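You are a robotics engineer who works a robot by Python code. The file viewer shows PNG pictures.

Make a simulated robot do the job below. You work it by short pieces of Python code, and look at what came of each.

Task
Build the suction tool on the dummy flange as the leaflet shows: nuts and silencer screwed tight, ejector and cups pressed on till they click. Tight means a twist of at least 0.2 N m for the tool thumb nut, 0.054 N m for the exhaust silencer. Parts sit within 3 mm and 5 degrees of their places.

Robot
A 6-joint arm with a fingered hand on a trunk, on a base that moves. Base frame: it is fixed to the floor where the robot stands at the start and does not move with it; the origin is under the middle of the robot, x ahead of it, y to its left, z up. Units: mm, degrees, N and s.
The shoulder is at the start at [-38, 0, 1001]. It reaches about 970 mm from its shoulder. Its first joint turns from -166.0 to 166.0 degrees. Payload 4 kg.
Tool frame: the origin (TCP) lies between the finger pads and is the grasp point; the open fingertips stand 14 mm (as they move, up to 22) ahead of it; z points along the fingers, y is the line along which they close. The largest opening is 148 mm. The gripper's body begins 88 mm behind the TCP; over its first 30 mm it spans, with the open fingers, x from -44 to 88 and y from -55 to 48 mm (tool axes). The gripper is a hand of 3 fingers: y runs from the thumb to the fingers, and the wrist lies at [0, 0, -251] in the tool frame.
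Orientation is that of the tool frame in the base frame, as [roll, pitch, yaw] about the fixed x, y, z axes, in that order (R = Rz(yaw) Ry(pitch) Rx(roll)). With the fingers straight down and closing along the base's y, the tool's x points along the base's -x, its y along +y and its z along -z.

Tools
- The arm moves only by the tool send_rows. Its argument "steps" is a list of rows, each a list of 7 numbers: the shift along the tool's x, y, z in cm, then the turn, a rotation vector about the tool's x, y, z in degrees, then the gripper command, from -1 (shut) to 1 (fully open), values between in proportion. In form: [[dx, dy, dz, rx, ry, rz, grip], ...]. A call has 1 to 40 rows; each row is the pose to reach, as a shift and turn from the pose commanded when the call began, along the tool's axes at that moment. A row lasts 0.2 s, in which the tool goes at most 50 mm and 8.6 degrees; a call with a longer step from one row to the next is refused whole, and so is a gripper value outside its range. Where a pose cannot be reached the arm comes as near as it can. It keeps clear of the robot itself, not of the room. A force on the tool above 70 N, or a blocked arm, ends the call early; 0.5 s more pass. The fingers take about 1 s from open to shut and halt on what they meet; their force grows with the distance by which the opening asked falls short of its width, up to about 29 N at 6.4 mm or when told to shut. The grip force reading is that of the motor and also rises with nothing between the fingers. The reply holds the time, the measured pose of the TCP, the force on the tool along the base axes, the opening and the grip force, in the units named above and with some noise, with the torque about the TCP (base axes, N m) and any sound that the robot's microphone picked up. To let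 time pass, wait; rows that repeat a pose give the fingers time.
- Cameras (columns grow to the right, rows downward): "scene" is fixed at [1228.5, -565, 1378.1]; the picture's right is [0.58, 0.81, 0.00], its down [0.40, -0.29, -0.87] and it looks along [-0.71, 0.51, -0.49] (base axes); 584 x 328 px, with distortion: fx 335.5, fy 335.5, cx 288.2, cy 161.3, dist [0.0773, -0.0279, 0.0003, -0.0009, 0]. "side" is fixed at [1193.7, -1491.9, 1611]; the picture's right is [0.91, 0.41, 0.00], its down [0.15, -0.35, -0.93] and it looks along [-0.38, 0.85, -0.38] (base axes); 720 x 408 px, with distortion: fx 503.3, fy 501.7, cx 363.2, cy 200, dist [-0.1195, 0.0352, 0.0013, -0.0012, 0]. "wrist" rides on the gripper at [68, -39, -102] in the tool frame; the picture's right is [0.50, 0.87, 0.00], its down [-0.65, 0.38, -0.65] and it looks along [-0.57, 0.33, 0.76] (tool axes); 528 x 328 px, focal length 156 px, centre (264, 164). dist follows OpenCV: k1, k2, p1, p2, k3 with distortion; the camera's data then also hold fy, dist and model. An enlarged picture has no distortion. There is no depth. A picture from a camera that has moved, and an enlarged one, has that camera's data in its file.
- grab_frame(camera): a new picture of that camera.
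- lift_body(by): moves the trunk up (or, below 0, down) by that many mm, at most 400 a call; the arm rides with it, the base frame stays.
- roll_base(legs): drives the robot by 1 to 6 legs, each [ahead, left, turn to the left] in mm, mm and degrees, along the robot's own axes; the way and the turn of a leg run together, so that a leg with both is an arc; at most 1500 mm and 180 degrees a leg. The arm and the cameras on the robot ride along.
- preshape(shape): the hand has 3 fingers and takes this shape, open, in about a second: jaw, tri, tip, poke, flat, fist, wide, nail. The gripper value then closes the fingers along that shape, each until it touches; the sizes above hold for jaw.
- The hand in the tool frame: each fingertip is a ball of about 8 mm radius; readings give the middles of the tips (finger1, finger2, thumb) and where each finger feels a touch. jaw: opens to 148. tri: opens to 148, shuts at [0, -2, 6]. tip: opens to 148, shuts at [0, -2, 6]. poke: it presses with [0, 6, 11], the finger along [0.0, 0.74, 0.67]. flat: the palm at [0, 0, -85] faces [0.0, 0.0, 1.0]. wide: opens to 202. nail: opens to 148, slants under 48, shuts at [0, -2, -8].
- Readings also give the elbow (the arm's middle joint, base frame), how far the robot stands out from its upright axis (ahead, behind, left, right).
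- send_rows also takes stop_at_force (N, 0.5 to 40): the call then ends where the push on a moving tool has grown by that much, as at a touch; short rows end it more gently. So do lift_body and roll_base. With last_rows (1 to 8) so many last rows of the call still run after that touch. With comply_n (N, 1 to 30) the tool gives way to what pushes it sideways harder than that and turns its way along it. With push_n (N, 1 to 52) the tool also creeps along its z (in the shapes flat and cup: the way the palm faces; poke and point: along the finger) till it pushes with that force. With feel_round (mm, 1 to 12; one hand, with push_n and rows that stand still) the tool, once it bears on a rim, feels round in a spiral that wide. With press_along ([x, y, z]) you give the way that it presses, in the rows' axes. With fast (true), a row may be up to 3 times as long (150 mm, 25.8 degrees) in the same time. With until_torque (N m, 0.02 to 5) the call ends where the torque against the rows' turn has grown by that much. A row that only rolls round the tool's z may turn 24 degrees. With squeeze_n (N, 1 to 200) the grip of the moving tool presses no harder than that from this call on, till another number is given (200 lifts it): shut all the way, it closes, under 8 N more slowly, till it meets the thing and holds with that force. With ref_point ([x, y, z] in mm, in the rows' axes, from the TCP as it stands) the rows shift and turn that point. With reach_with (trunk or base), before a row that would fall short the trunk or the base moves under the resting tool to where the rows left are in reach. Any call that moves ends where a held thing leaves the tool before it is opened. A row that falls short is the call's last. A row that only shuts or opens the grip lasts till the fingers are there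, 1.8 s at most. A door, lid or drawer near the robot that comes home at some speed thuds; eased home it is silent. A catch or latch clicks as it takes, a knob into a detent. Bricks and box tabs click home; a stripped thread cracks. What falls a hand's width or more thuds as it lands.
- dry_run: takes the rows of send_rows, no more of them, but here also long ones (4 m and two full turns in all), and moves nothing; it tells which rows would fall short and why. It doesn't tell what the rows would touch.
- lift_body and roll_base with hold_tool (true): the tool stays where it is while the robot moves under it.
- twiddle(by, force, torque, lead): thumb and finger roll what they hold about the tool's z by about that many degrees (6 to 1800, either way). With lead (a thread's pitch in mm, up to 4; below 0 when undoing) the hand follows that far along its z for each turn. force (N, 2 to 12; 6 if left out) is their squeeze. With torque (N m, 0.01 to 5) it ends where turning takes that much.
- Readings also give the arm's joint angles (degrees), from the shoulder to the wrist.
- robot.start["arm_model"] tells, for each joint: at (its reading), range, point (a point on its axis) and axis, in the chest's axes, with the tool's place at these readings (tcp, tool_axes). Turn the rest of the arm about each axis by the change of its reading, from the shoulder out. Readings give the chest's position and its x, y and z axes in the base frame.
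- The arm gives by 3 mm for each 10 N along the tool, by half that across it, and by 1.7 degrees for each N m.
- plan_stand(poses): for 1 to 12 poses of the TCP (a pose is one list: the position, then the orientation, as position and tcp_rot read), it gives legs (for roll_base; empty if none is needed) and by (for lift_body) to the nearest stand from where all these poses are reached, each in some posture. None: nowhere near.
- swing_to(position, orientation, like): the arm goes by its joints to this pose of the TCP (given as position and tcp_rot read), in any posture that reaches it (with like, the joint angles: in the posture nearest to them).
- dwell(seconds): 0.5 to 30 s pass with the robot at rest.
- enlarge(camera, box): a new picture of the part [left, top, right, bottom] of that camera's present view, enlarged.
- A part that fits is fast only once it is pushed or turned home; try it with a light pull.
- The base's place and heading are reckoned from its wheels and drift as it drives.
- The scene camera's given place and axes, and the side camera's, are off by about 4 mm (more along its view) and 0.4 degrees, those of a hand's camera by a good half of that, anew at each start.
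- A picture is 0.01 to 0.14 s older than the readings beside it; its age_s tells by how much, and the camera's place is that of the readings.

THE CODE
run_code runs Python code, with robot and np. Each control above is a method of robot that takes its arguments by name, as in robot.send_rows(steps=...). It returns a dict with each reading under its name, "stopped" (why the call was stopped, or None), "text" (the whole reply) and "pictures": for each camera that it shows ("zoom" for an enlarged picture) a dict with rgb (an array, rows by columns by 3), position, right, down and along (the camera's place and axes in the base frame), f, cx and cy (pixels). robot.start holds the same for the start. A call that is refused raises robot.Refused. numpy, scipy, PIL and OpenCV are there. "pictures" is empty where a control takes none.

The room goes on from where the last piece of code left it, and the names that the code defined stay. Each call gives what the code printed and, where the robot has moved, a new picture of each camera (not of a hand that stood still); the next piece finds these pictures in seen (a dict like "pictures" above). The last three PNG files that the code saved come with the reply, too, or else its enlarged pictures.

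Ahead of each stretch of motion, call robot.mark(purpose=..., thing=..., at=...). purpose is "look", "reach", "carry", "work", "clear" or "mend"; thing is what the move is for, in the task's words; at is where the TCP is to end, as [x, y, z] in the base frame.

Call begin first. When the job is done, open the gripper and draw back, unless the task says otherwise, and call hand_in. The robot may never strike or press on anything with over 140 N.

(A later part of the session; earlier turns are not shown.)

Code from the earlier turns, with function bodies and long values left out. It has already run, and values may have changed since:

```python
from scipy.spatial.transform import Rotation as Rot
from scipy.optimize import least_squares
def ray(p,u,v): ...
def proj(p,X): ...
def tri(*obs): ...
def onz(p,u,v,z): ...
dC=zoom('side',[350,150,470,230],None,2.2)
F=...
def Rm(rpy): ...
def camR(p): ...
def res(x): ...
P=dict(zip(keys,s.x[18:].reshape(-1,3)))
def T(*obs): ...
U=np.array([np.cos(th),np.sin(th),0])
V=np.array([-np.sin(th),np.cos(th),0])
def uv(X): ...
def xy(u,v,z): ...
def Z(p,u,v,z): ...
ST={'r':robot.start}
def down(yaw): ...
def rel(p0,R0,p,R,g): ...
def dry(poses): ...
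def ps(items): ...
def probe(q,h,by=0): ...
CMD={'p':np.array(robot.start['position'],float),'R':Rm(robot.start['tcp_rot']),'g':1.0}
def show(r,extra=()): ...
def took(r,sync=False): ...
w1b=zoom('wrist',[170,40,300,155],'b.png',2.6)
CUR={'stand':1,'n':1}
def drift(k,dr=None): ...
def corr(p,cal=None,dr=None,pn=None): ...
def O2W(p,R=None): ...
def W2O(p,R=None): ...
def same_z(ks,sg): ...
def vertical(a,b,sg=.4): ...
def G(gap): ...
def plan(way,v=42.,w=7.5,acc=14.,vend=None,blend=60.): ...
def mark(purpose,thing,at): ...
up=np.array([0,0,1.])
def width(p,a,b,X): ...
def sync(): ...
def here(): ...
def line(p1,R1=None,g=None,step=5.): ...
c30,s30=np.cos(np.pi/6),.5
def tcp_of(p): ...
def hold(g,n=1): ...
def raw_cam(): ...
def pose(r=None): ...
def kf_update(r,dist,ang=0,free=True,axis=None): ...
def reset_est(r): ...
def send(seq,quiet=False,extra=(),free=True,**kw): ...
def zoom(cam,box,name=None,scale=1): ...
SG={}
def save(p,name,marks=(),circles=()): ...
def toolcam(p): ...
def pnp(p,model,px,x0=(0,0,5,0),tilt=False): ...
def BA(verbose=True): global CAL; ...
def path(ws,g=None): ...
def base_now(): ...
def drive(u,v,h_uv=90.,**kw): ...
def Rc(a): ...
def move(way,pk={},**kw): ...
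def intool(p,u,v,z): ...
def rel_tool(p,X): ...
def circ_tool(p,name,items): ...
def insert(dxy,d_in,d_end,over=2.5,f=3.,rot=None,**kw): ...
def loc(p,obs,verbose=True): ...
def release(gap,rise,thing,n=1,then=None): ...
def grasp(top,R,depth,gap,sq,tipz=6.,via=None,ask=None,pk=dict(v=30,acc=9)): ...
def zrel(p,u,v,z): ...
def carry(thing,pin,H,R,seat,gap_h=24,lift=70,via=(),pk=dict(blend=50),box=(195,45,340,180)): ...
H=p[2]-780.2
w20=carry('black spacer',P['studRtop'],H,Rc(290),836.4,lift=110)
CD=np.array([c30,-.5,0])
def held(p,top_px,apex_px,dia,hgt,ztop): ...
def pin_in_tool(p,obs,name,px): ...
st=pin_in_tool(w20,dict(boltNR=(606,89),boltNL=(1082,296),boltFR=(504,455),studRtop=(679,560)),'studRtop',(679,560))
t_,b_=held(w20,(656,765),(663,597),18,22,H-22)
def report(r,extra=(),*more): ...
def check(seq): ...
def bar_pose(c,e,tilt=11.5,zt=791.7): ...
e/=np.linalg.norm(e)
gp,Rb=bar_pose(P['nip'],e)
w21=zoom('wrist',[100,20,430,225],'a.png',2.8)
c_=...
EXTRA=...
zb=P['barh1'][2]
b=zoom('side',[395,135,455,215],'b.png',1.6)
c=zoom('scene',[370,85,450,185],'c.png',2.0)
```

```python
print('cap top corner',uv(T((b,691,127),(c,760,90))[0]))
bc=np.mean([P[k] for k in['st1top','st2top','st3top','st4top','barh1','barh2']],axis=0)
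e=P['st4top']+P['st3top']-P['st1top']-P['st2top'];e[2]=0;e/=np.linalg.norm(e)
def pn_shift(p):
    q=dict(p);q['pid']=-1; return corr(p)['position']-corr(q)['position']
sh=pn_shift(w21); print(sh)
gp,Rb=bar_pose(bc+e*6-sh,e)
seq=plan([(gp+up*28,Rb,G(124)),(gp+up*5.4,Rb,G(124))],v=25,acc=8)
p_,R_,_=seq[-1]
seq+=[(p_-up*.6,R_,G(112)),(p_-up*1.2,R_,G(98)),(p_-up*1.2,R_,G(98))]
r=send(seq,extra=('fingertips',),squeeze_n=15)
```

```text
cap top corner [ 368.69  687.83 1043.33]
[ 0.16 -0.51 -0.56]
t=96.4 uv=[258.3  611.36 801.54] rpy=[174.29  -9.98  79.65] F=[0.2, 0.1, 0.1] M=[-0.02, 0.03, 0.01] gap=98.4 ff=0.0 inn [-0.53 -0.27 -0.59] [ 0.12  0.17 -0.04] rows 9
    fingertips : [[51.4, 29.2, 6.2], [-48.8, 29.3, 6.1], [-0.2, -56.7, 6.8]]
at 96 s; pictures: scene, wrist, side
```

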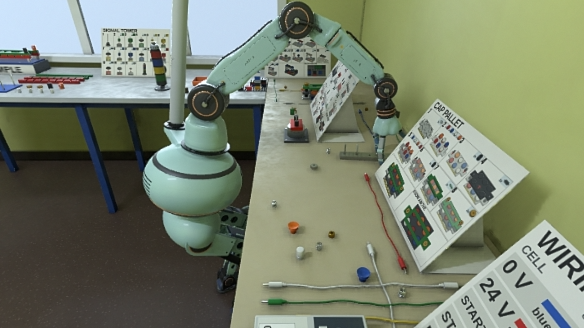

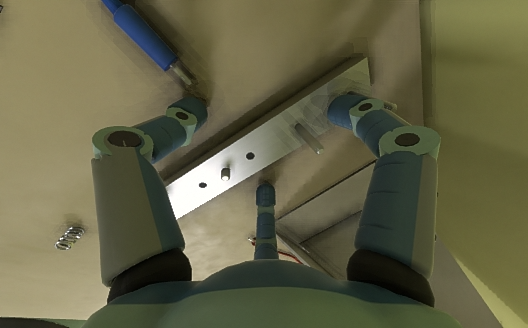

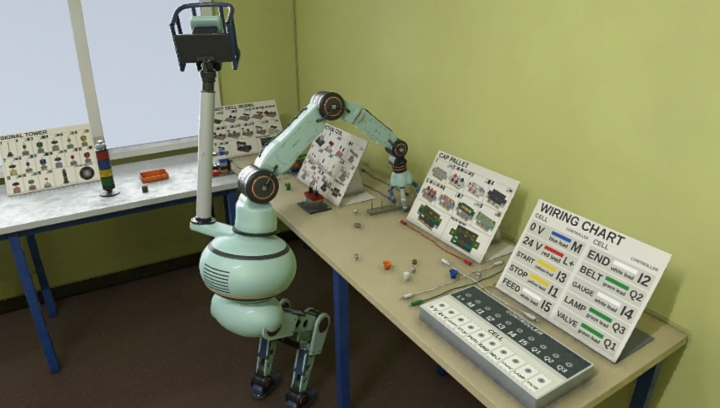

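```python
w22=zoom('wrist',[150,45,410,225],'a.png',2.8)
b=zoom('side',[355,170,425,225],'b.png',1.6)
```

```text
at 96 s; pictures: a.png, b.png
```

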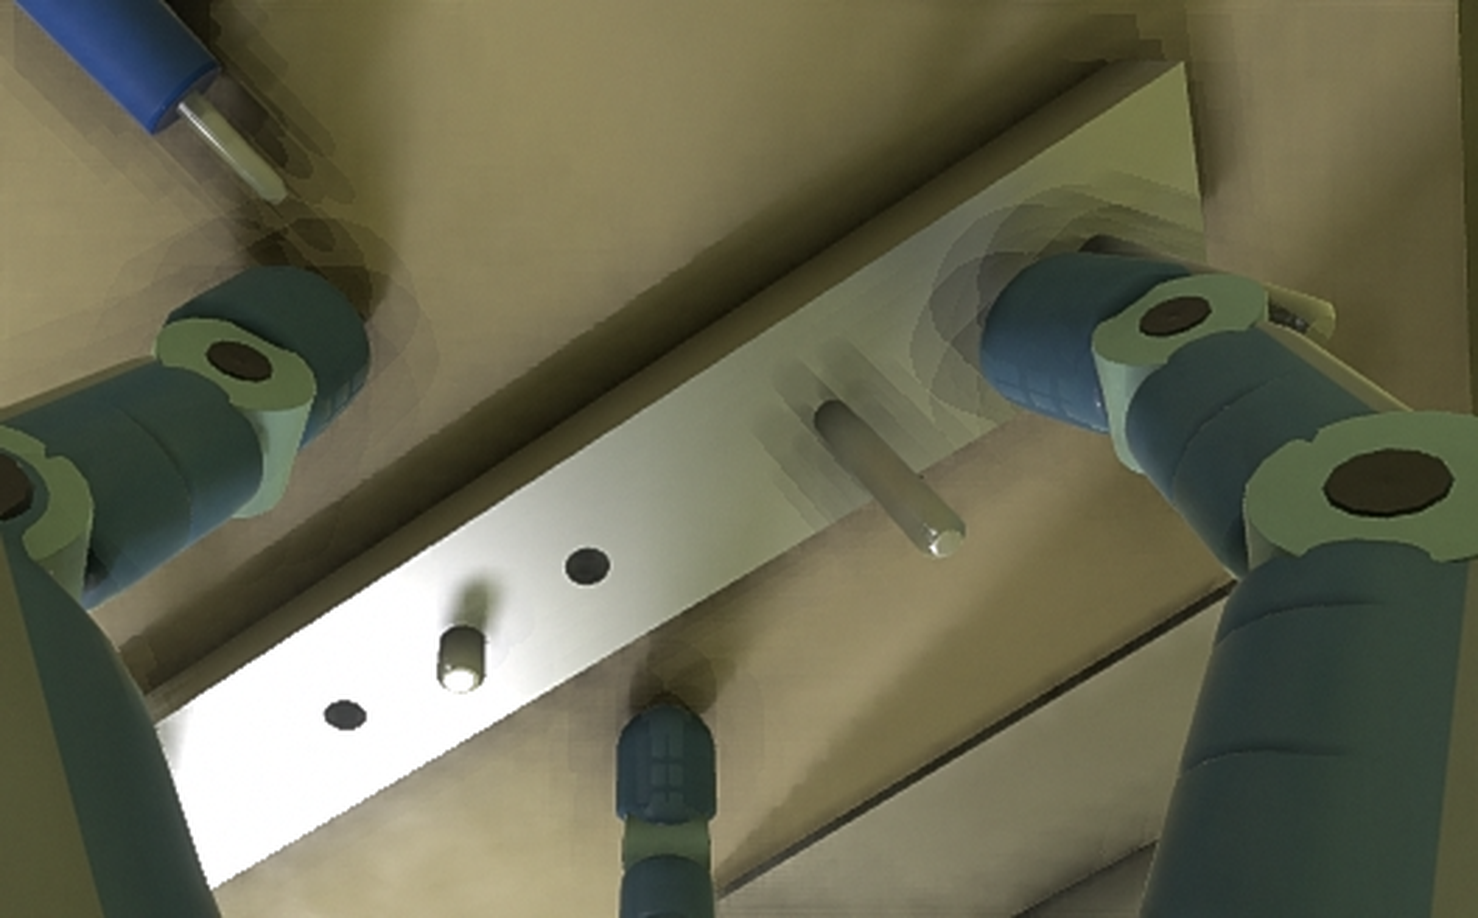

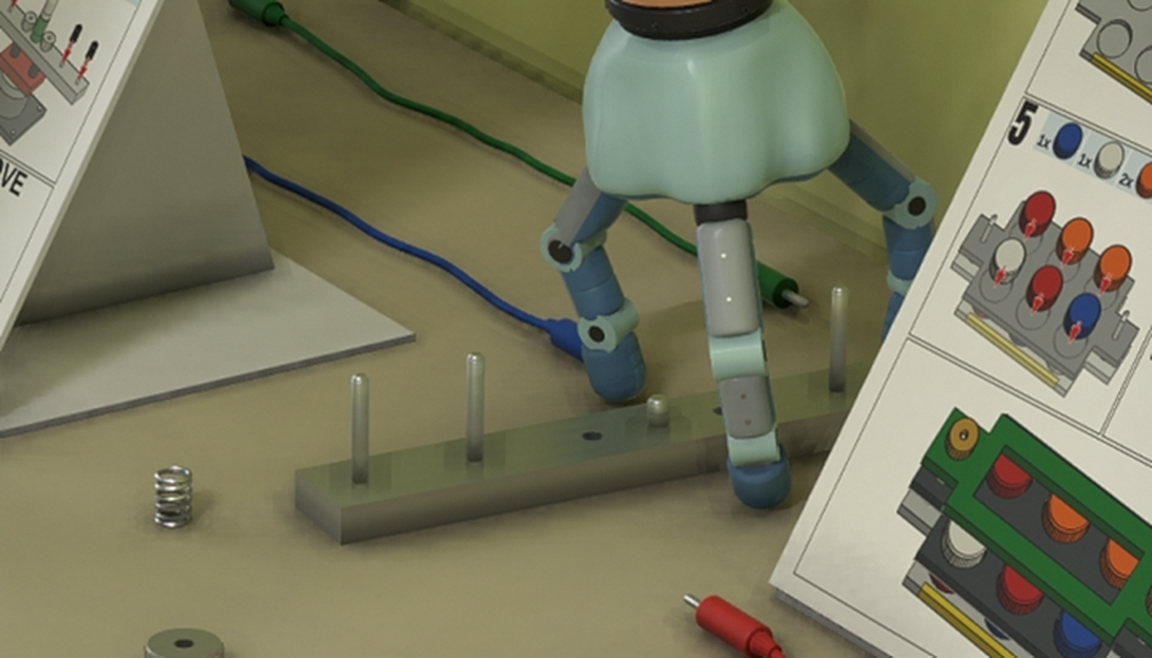

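```python
h1=zrel(w22,345,715,793.7);h2=zrel(w22,587,566,793.7);s3=zrel(w22,943,542,831.8);s3b=zrel(w22,830,417,793.7)
print(uv(h1),uv(h2),np.linalg.norm(h1-h2),uv(s3),uv(s3b),uv(zrel(w22,460,679,801.9)))
print('side view',uv(Z(b,591,436,793.7)),uv(Z(b,360,481,793.7)),uv(Z(b,475,459,793.7)))
p,R=here()
for t in ST['r']['fingertips']: print(uv(p+R@t))
```

```text
[251.43 545.62 793.7 ] [256.98 597.28 793.7 ] 51.95940168432898 [262.74 642.82 831.8 ] [261.98 642.96 793.7 ] [255.01 570.45 801.9 ]
side view [253.07 544.67 793.7 ] [243.68 455.55 793.7 ] [248.61 499.34 793.7 ]
[264.33 670.22 807.24]
[304.95 580.27 789.97]
[206.68 590.25 789.28]
at 96 s; pictures: none, as the robot has not moved
```

```python
e2=(s3+s3b)/2-h1; e2[2]=0; e2/=np.linalg.norm(e2); print(uv(e2),uv(e))
eo=drift(CUR['stand'])[0].T@e2
p0,R=CMD['p'].copy(),CMD['R']; g=CMD['g']
side=np.cross(eo,up)*0.4
seq=[(p0-eo*d+side,R,g) for d in (4,10,14,16,17.3,18.5,19.5,20.2,20.2)]
r=send(seq,extra=('fingertips',))
```

```text
[0.11 0.99 0.  ] [0.11 0.99 0.  ]
t=98.4 uv=[256.41 591.82 801.4 ] rpy=[174.31 -10.    79.65] F=[0.2, 1.3, 0.7] M=[-0.03, 0.0, 0.0] gap=98.9 ff=0.0 inn [ 0.97  1.63 -0.47] [ 0.04  0.07 -0.01] rows 9
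    fingertips : [[50.1, 29.3, 6.1], [-50.1, 29.3, 4.4], [-0.2, -56.7, 6.8]]
    touch : [[43.8, 26.8, 5.4], None, None]
at 98 s; pictures: scene, wrist, side
```

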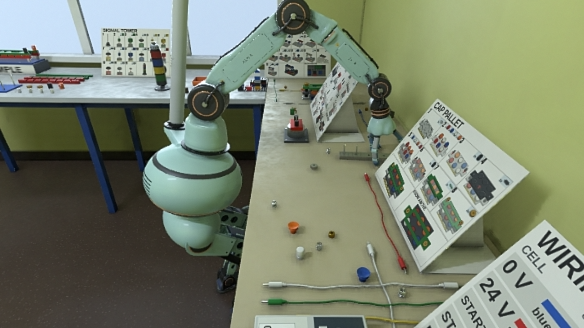

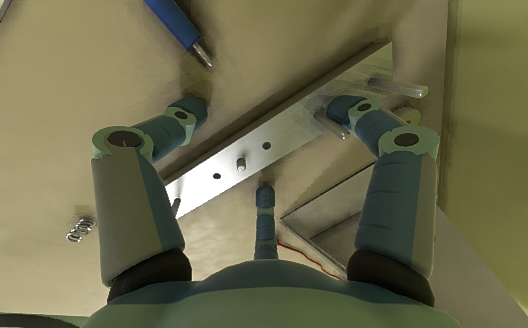

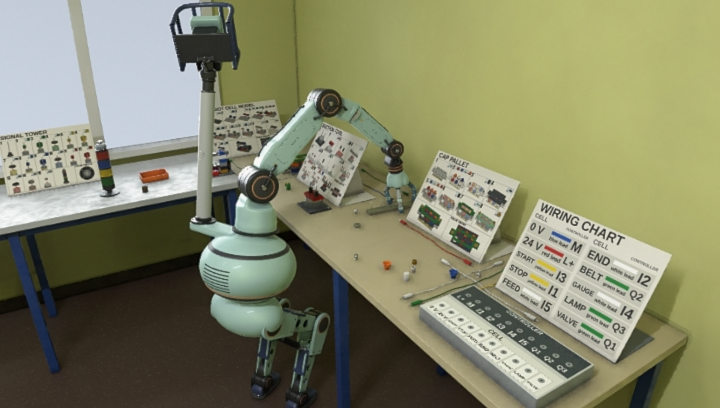

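```python
p0,R=CMD['p'].copy(),CMD['R']
seq=[(p0-up*.1*(98-g_)/2,R,G(g_)) for g_ in (94,90,86,82,82)]
r=send(seq,extra=('fingertips',),squeeze_n=6)
```

```text
t=100.4 uv=[256.47 591.65 800.52] rpy=[174.32  -9.98  79.63] F=[0.2, 0.6, 0.6] M=[-0.04, -0.03, 0.0] gap=81.6 ff=0.2 inn [-0.18 -0.73 -0.3 ] [-0.03  0.04 -0.04] rows 5
    fingertips : [[43.8, 25.7, 5.8], [-42.4, 24.5, 5.8], [-0.3, -49.0, 5.9]]
at 100 s; pictures: scene, wrist, side
```

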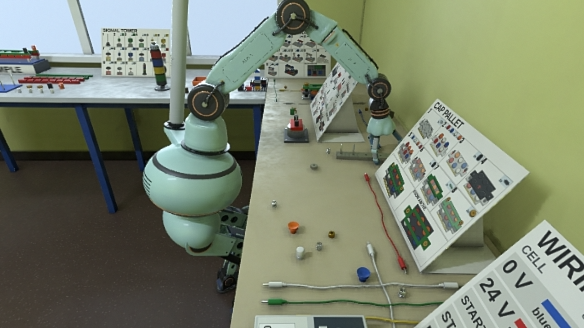

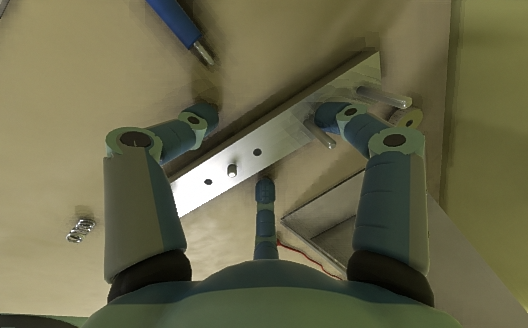

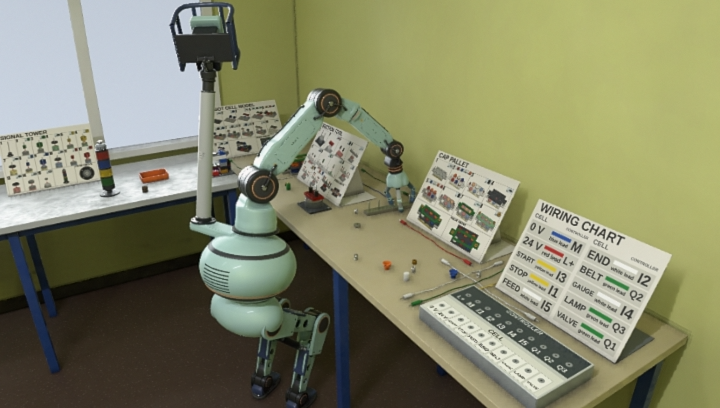

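```python
w23=zoom('wrist',[170,60,420,215],'a.png',2.6)
```

```text
at 100 s; pictures: a.png
```

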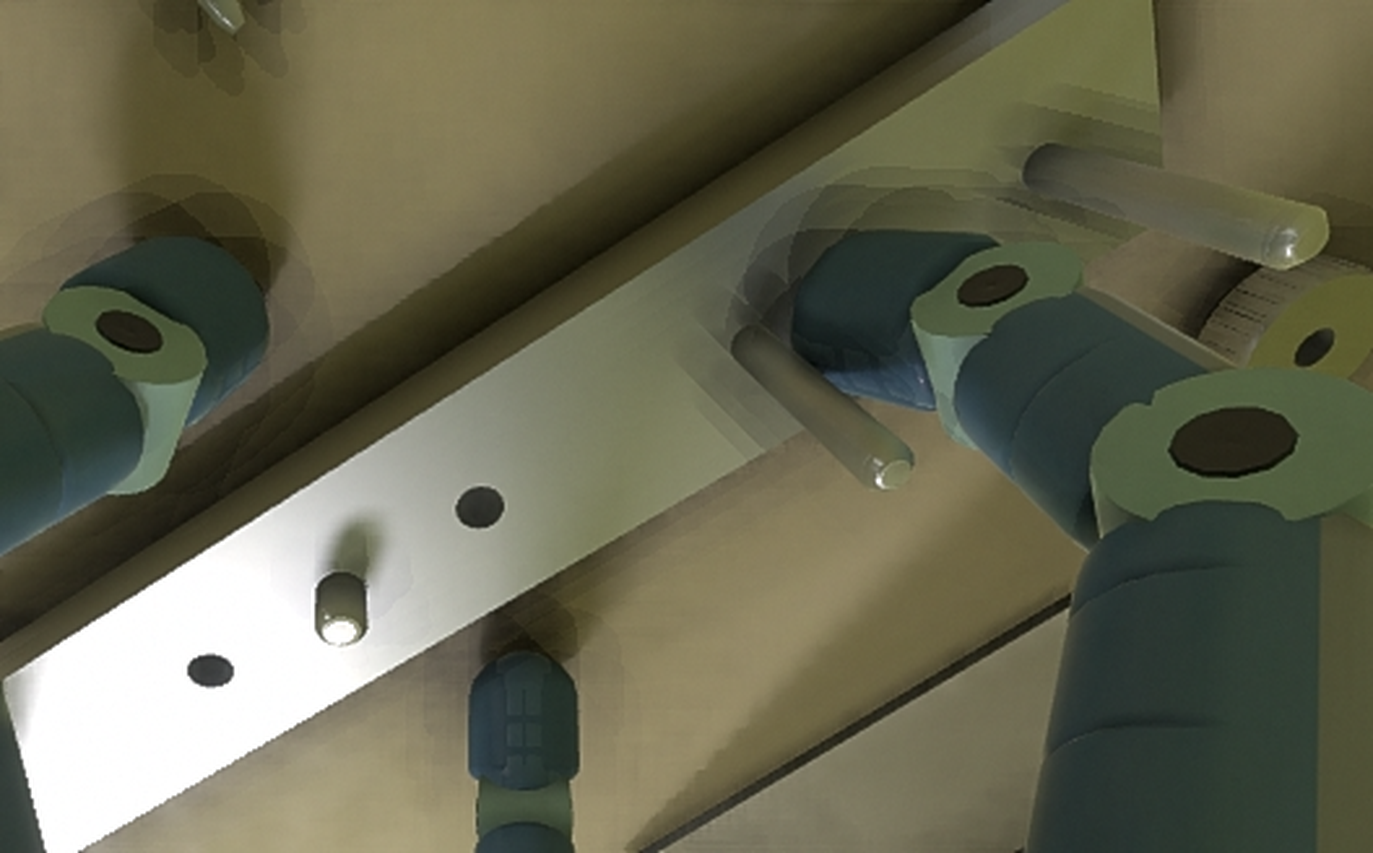

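```python
h1=zrel(w23,210,670,793.7);h2=zrel(w23,479,507,793.7);s3=zrel(w23,895,473,831.8);s4=zrel(w23,1309,240,831.8)
print(uv(h1),uv(h2),np.linalg.norm(h1-h2),uv(s3),uv(s4))
e=(s3+s4)/2-(h1+h2)/2;e[2]=0;e/=np.linalg.norm(e); stem=(s3+(h1+h2)/2+e*71.5)/2; print(uv(e),uv(stem))
def lean_pose(r_,tilt,off,zp=789.2):
    t=np.radians(tilt); R=Rot.from_rotvec(np.cross(e,up)*t).as_matrix()@down(np.degrees(np.arctan2(e[1],e[0]))+30)
    c=stem+e*(off-r_*np.cos(t)); c[2]=zp+r_/2*np.sin(t)
    return W2O(c-R[:,2]*6,R)
print(CMD['p'],lean_pose(49.5,11.5,12)[0])
seq=[(*lean_pose(r_,t,12.5),G(2*r_-16)) for r_,t in zip((47,43,39,35,32,31),(12.5,14,15.8,17.5,18.8,19.2))]
pf,Rf=lean_pose(27.7,19.2,9.5,789.0)
seq+=[(seq[-1][0],Rf,G(46)),(pf,Rf,-1.),(pf,Rf,-1.)]
r=send(seq,extra=('fingertips',),squeeze_n=7)
```

```text
[249.85 532.88 793.7 ] [255.81 584.63 793.7 ] 52.08662904109509 [262.37 630.88 831.8 ] [267.35 675.42 831.8 ]
[0.13 0.99 0.  ] [262.12 630.28 812.75]
[541.49 347.28 800.52] [542.91 347.8  800.01]
t=102.7 uv=[259.69 611.78 799.4 ] rpy=[170.11 -16.55  79.62] F=[0.0, 1.2, 2.0] M=[-0.03, 0.02, 0.0] gap=43.3 ff=7.0 inn [-0.35  0.12  0.82] [ 0.   -0.05  0.13] rows 9
    fingertips : [[23.0, 13.3, 5.4], [-22.9, 13.9, 5.9], [-0.6, -27.7, 4.7]]
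    touch : [[19.2, 9.1, 4.0], [-21.0, 8.4, 4.5], [-3.2, -23.5, 5.0]]
at 103 s; pictures: scene, wrist, side
```

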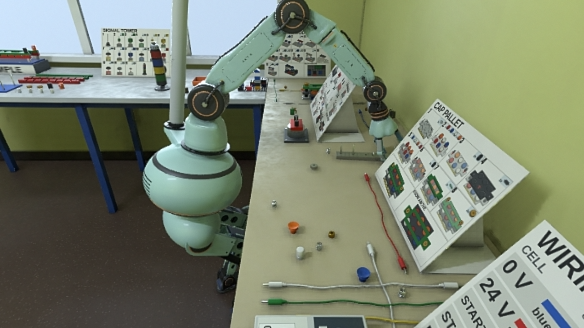

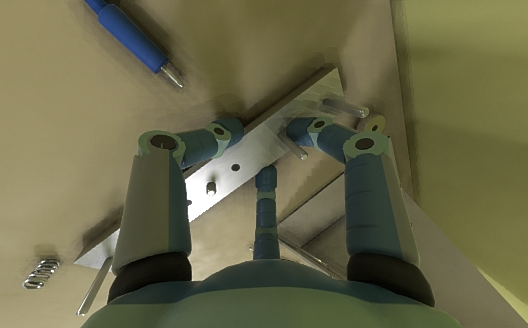

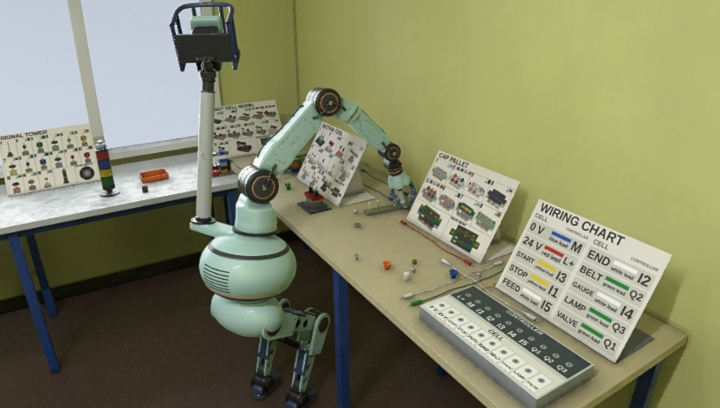

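```python
r=send(hold(-1.,2),extra=('fingertips',),squeeze_n=17)
w24=zoom('wrist',[60,55,400,300],None,2.6)
ft=np.array(r['fingertips'])
if all(t is not None for t in r['touch']) and np.abs(np.linalg.norm(ft[:,:2],axis=1)-27).max()<3.5:
    p,R=here(); mark('carry','bar',np.r_[((P['studLtop']+P['studRtop'])/2-U*55)[:2],878])
    r=move([(p+up*20,R,None)],pk=dict(v=6,acc=3),extra=('fingertips',))
    w25=zoom('wrist',[60,55,400,300],'a.png',2.6)
    b=zoom('side',[355,170,425,225],'b.png',1.6)
```

```text
t=103.6 uv=[259.78 611.77 799.35] rpy=[170.12 -16.53  79.61] F=[0.3, -0.3, 0.1] M=[-0.03, 0.09, 0.0] gap=43.3 ff=17.7 inn [ 0.38 -0.29 -0.27] [-0.07  0.07 -0.02] rows 2
    mean force : [0.52, 0.9, 1.28]
    fingertips : [[21.4, 12.1, 4.7], [-20.4, 14.1, 3.6], [-0.2, -26.4, 4.5]]
    touch : [[16.7, 8.5, 3.0], [-18.5, 9.0, 3.5], [-1.6, -22.6, 4.3]]
t=105.0 uv=[259.74 611.9  819.35] rpy=[170.11 -16.54  79.66] F=[0.9, 0.5, -2.1] M=[0.01, 0.0, -0.02] gap=42.4 ff=17.1 inn [ 0.19  0.68 -0.01] [ 0.03 -0.04  0.16] rows 6
    fingertips : [[16.8, 9.9, 3.1], [-21.9, 12.8, 3.9], [0.5, -28.4, 4.3]]
    touch : [[13.8, 6.1, 3.7], [-20.4, 7.9, 3.7], [-2.5, -23.8, 5.2]]
at 105 s; pictures: scene, wrist, side, a.png, b.png
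```

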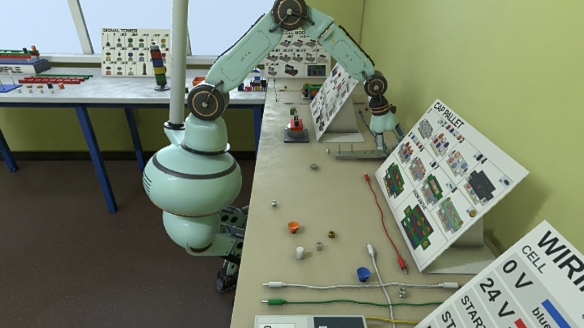

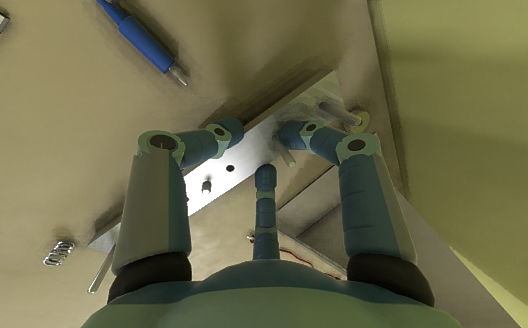

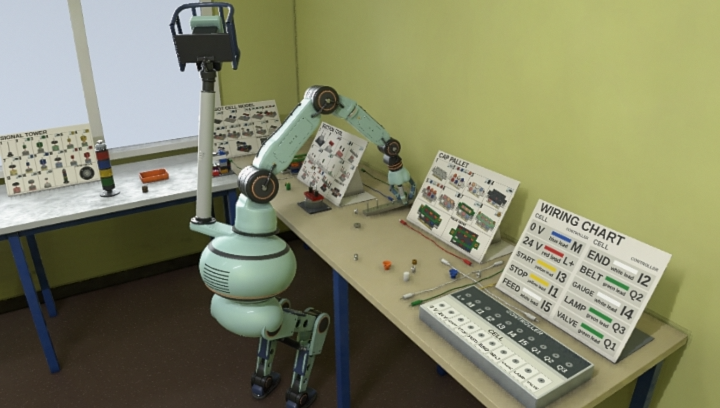

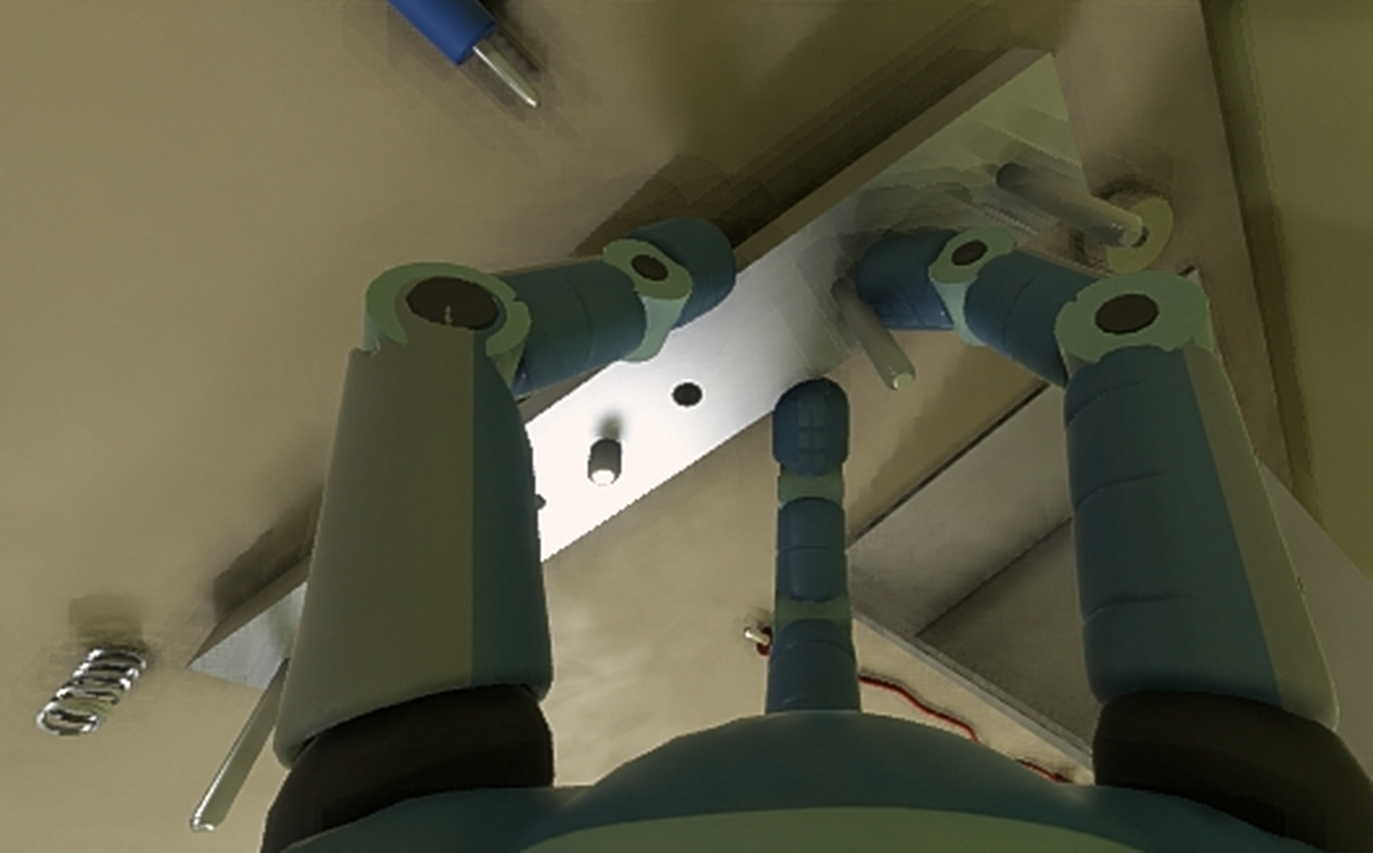

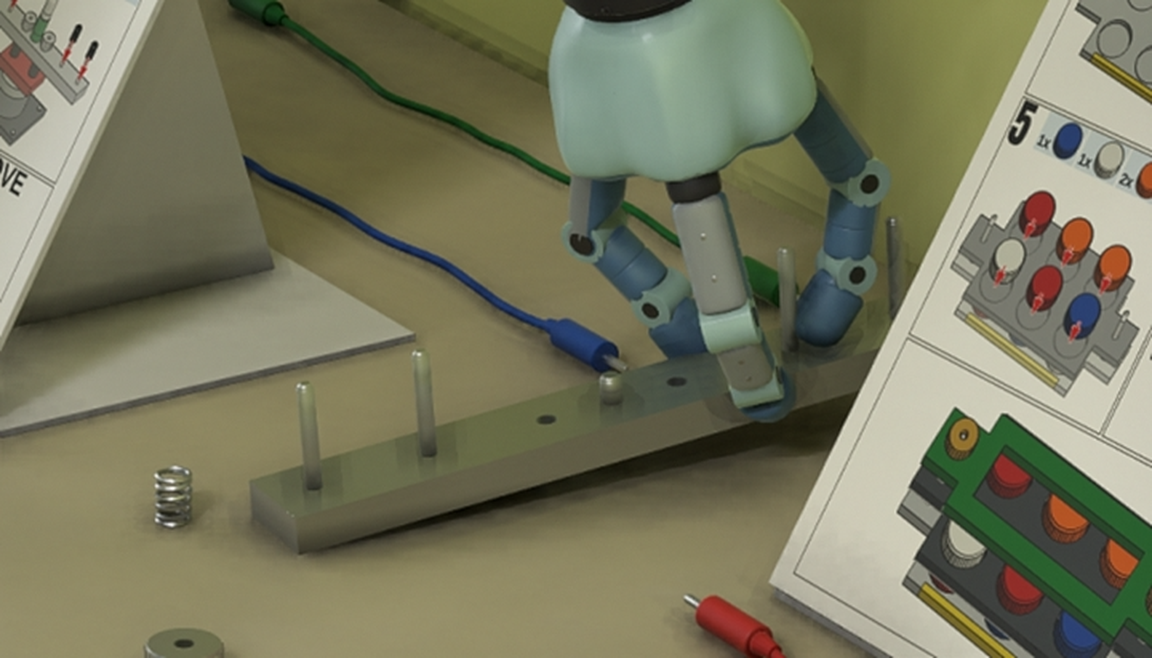

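```python
BM=dict(hp=(26,0,0),hm=(-26,0,0),nip=(0,0,8.2),s3=(71.5,0,38.1),s4=(115.3,0,38.1),s2=(-71.5,0,38.1),s1=(-115.3,0,38.1),s3b=(71.5,0,0),s4b=(115.3,0,0),s2b=(-71.5,0,0),s1b=(-115.3,0,0),cpL=(131.2,18,0),cpR=(131.2,-18,0),cmL=(-131.2,18,0),cmR=(-131.2,-18,0))
def barfit(obs,c0,yaw0):
    """obs: list of (picture,{name:px}); returns centre (top face), rotation in the frame of the filtered pose"""
    qs=[]
    for p,o in obs:
        q=dict(p);q['pid']=-1;qs.append((corr(q),o,1. if p['cam']=='wrist' else .5))
    def f(x):
        R=Rot.from_euler('xyz',x[3:],degrees=True).as_matrix()
        return np.concatenate([(proj(q,x[:3]+R@BM[k])-c)*w for q,o,w in qs for k,c in o.items()])
    s=least_squares(f,np.r_[c0,0,0,yaw0]); print('bar',uv(s.x[:3]),'roll,pitch,yaw(uv)',s.x[3:]+[0,0,34.6],'rms',np.sqrt(np.mean(s.fun**2)).round(2))
    return s.x[:3],Rot.from_euler('xyz',s.x[3:],degrees=True).as_matrix()
c_,Rb_=barfit([(w25,dict(hp=(687,394),nip=(603,477),s3=(903,381),s4=(1136,232),s1=(203,826),cpL=(1052,53),cmL=(190,664),s4b=(1009,177)))],xy(252,555,808),48)
p,R=here()
for t,tc in zip(ST['r']['fingertips'],ST['r']['touch']): print(Rb_.T@(p+R@t-c_),Rb_.T@(p+R@tc-c_))
print('near end bottom',uv(c_+Rb_@[-131,0,-13.5]))
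```

```text
bar [252.25 553.62 808.22] roll,pitch,yaw(uv) [-1.14 -5.51 84.57] rms 2.08
[79.19 -2.85  6.99] [75.01 -0.91  5.38]
[ 47.57 -23.62  -1.72] [ 46.56 -18.59  -1.71]
[47.93 23.28 -1.61] [47.68 17.82 -2.65]
near end bottom [240.3  425.07 782.21]
at 105 s; pictures: none, as the robot has not moved
```

```python
p,R=here(); e=Rb_[:,0].copy(); e[2]=0; e/=np.linalg.norm(e); n=np.cross(e,up)   # n: towards the two fingers
def jaw_pose(c,e,tilt,r_=32.,zthumb=789.3):
    n=np.cross(e,up); R0=down(np.degrees(np.arctan2(n[1],n[0]))+90)
    R=Rot.from_rotvec(np.cross(up,n)*np.radians(tilt)).as_matrix()@R0
    th=np.array([c[0],c[1],zthumb])-n*24
    return th-R@np.array([0,-r_,6]),R
gp,Rj=jaw_pose(c_,e,0.5)
print([uv(gp+Rj@t) for t in [(27.7,16,6),(-27.7,16,6),(0,-32,6)]])
mark('mend','bar',gp)
r=move([(p-up*19.5,R,None)],pk=dict(v=7,acc=3))
p,R=here()
seq=path([(p-e*4,R)],G(42))+path([(p-e*8,R)],G(51))
c0=dict(CMD); CMD['p'],CMD['g']=seq[-1][0],G(51)
seq+=plan([(p-e*8+up*52,R,G(54)),(gp+up*55,Rj,G(66)),(gp+up*22,Rj,G(66))],v=30,acc=9,blend=20); CMD.update(c0)
r=send(seq,extra=('fingertips',),squeeze_n=4)
w26=zoom('wrist',[150,45,410,225],'a.png',2.6)
```

```text
[array([278.76, 578.92, 788.88]), array([273.52, 523.77, 788.88]), array([228.35, 555.89, 789.3 ])]
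t=106.5 uv=[259.75 611.9  800.05] rpy=[170.14 -16.52  79.68] F=[0.7, -0.4, 1.3] M=[-0.09, 0.12, 0.02] gap=41.9 ff=16.8 inn [ 0.06 -0.    1.15] [-0.03  0.12  0.12] rows 6
    touch : [[14.7, 6.3, 1.5], [-19.6, 7.3, 3.8], [-1.8, -24.3, 5.6]]
t=109.7 uv=[260.38 553.01 816.81] rpy=[-179.67   -0.05   50.  ] F=[0.3, -0.1, -0.3] M=[0.01, -0.02, 0.01] gap=65.8 ff=0.0 inn [ 0.87  0.29 -0.97] [-0.12 -0.27  0.05] rows 14
    fingertips : [[35.4, 19.8, 5.3], [-35.4, 19.9, 6.0], [0.0, -41.1, 5.6]]
at 110 s; pictures: scene, wrist, side, a.png
```

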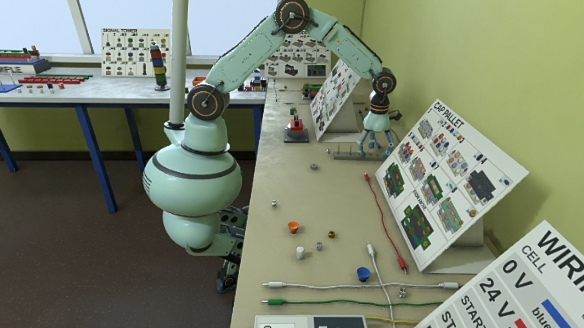

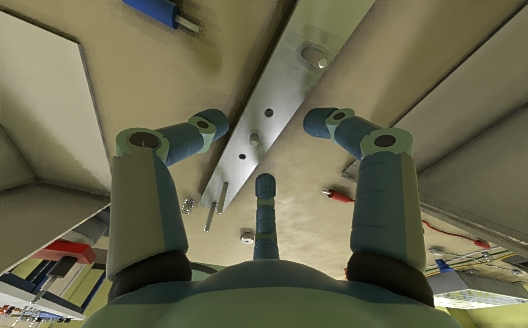

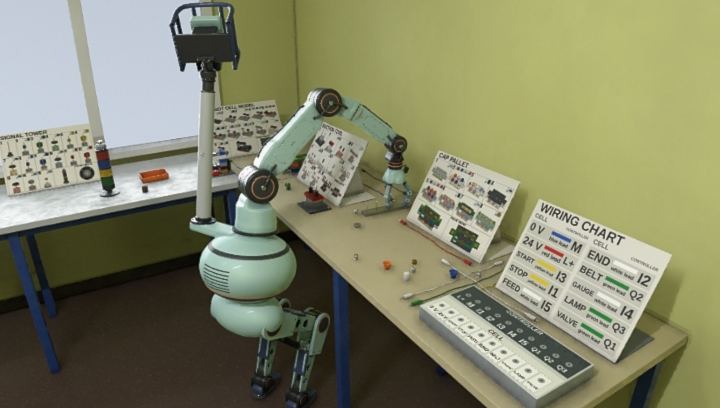

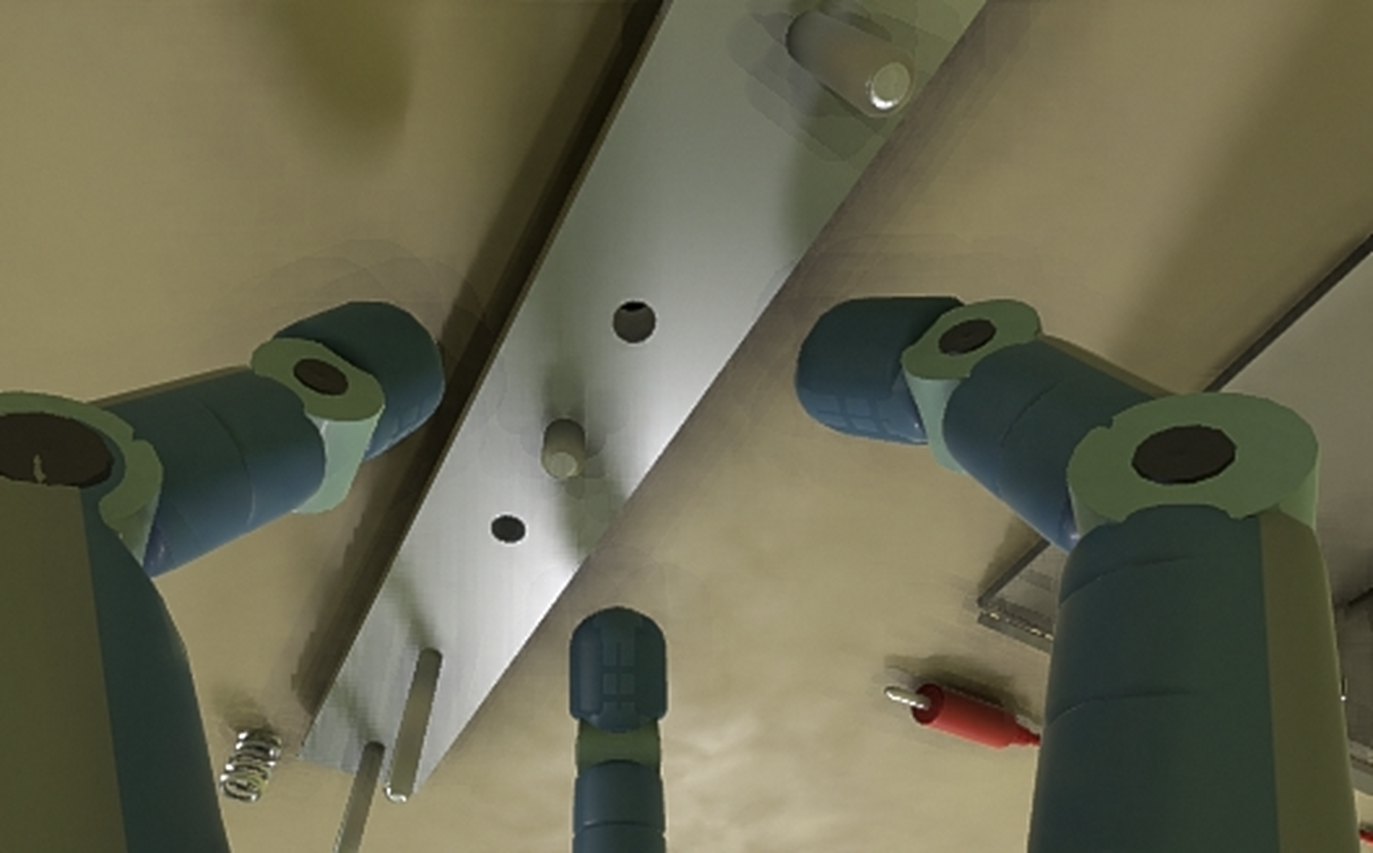

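```python
c_,Rb_=barfit([(w26,dict(hp=(634,322),hm=(508,528),nip=(564,464),s3=(890,84),s2=(397,797),cmL=(301,758),s2b=(430,657),s3b=(808,40)))],xy(252,555,794),48)
e=Rb_[:,0].copy(); e[2]=0; e/=np.linalg.norm(e)
gp,Rj=jaw_pose(c_,e,0.5,zthumb=c_[2]-13.4+8.9)
seq=plan([(gp+up*8,Rj,G(60)),(gp,Rj,G(56))],v=12,acc=6)
seq+=[(*seq[-1][:2],-1.)]*2
r=send(seq,extra=('fingertips',),squeeze_n=3)
def inbar(r):
    p,R=here()
    print([ (Rb_.T@(p+R@t-c_)).round(1).tolist() for t in r['fingertips']])
inbar(r)
```

```text
bar [251.15 549.05 795.35] roll,pitch,yaw(uv) [ 0.04 -0.13 85.02] rms 1.74
t=112.0 uv=[259.22 548.32 796.56] rpy=[-179.46   -0.02   50.4 ] F=[0.8, 0.4, -0.6] M=[0.01, 0.0, -0.03] gap=47.4 ff=2.4 inn [ 0.12 -0.28 -0.05] [ 0.09  0.05 -0.05] rows 7
    mean force : [0.89, -0.7, -0.1]
    fingertips : [[25.6, 16.5, 5.8], [-25.8, 16.3, 6.4], [-0.3, -32.0, 5.9]]
    touch : [[26.4, 10.2, 6.2], [-25.8, 10.4, 5.2], [0.0, -25.4, 5.6]]
[[25.6, -24.6, -4.8], [-25.8, -24.3, -5.3], [-0.3, 23.9, -4.4]]
at 112 s; pictures: scene, wrist, side
```

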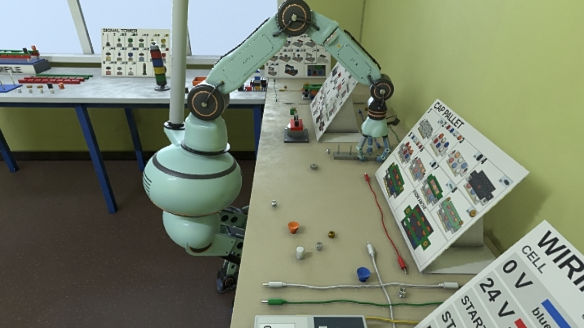

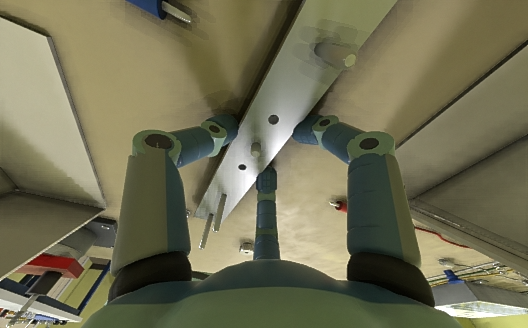

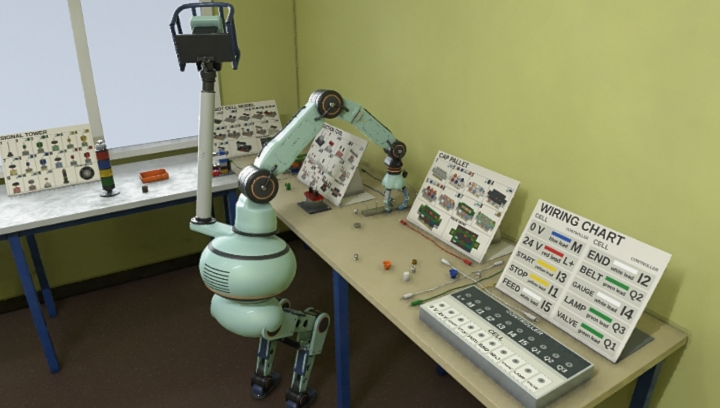

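```python
def tilt_about_thumb(deg,nrow=3):
    p,R=CMD['p'].copy(),CMD['R']; th=p+R@np.array(ST['r']['fingertips'][2]); seq=[]
    no=drift(CUR['stand'])[0].T@np.cross(e,up)
    for k in range(1,nrow+1):
        A=Rot.from_rotvec(np.cross(up,no)*np.radians(deg*k/nrow)).as_matrix(); seq.append((th+A@(p-th),A@R,-1.))
    return seq
r=send(tilt_about_thumb(1.2),extra=('fingertips',),squeeze_n=6); inbar(r)
```

```text
t=113.1 uv=[259.25 548.52 795.94] rpy=[-178.22   -0.01   50.38] F=[0.8, 0.6, 0.3] M=[-0.01, 0.04, -0.01] gap=45.2 ff=6.0 inn [0.27 1.26 0.33] [ 0.06  0.11 -0.07] rows 3
    fingertips : [[22.5, 14.4, 5.2], [-21.1, 16.0, 5.0], [-0.3, -32.0, 5.9]]
    touch : [[22.0, 9.3, 5.0], [-21.7, 10.2, 5.3], [0.3, -26.0, 6.1]]
[[22.7, -22.4, -5.1], [-20.9, -23.9, -4.8], [-0.1, 24.1, -4.3]]
at 113 s; pictures: scene, wrist, side
```

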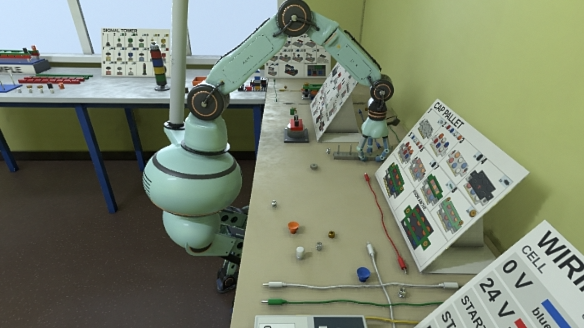

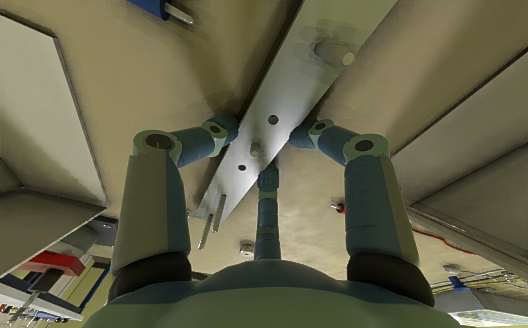

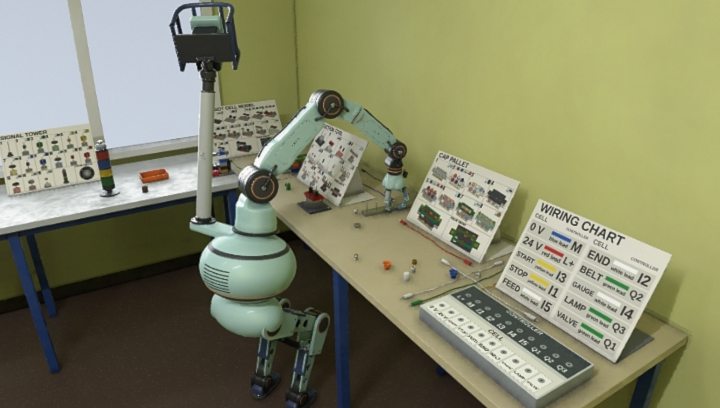

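```python
r=send(tilt_about_thumb(1.6,4),extra=('fingertips',),squeeze_n=10); inbar(r)
```

```text
t=114.3 uv=[259.23 548.56 795.02] rpy=[-176.57    0.     50.38] F=[1.8, 0.6, 0.0] M=[-0.01, 0.06, -0.02] gap=44.2 ff=10.1 inn [-0.56  0.73 -0.15] [ 0.08  0.18 -0.  ] rows 4
    fingertips : [[17.7, 15.0, 4.0], [-17.8, 15.9, 2.7], [-0.3, -32.0, 5.9]]
    touch : [[17.4, 9.5, 3.8], [-18.3, 8.8, 3.8], [0.2, -26.7, 6.1]]
[[17.9, -22.8, -5.2], [-17.6, -23.8, -3.9], [-0.1, 24.2, -4.3]]
at 114 s; pictures: scene, wrist, side
```

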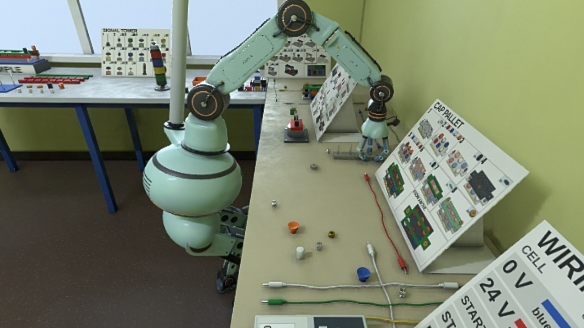

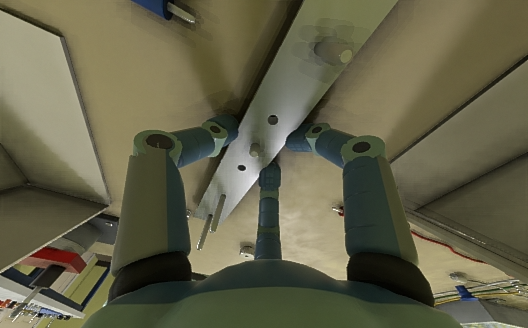

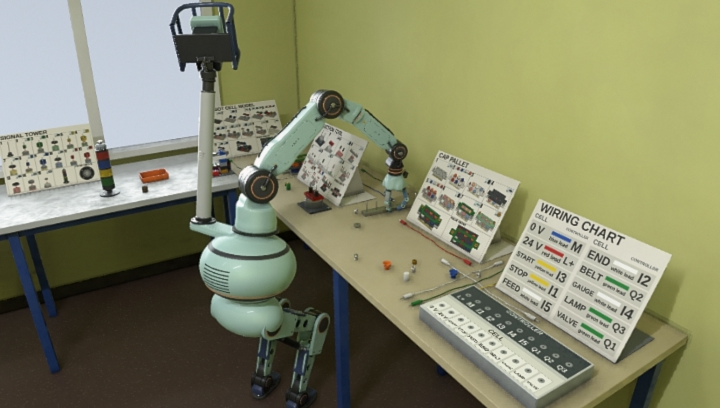

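```python
p,R=here(); mark('carry','bar',np.r_[((P['studLtop']+P['studRtop'])/2+V*8)[:2],873])
r=move([(p+up*16,R,None)],pk=dict(v=7,acc=3),extra=('fingertips',))
w27=zoom('wrist',[150,45,410,260],'a.png',2.6)
```

```text
t=115.9 uv=[259.22 548.4  810.96] rpy=[-176.57    0.01   50.38] F=[0.1, -0.5, -3.1] M=[-0.05, -0.05, 0.0] gap=43.8 ff=10.3 inn [-0.59 -0.78 -0.38] [-0.02  0.01 -0.01] rows 6
    fingertips : [[17.7, 15.0, 4.0], [-18.0, 14.0, 3.5], [-0.3, -32.0, 5.9]]
    touch : [[17.9, 9.4, 4.2], [-17.6, 8.9, 3.9], [0.3, -27.0, 5.7]]
at 116 s; pictures: scene, wrist, side, a.png
```

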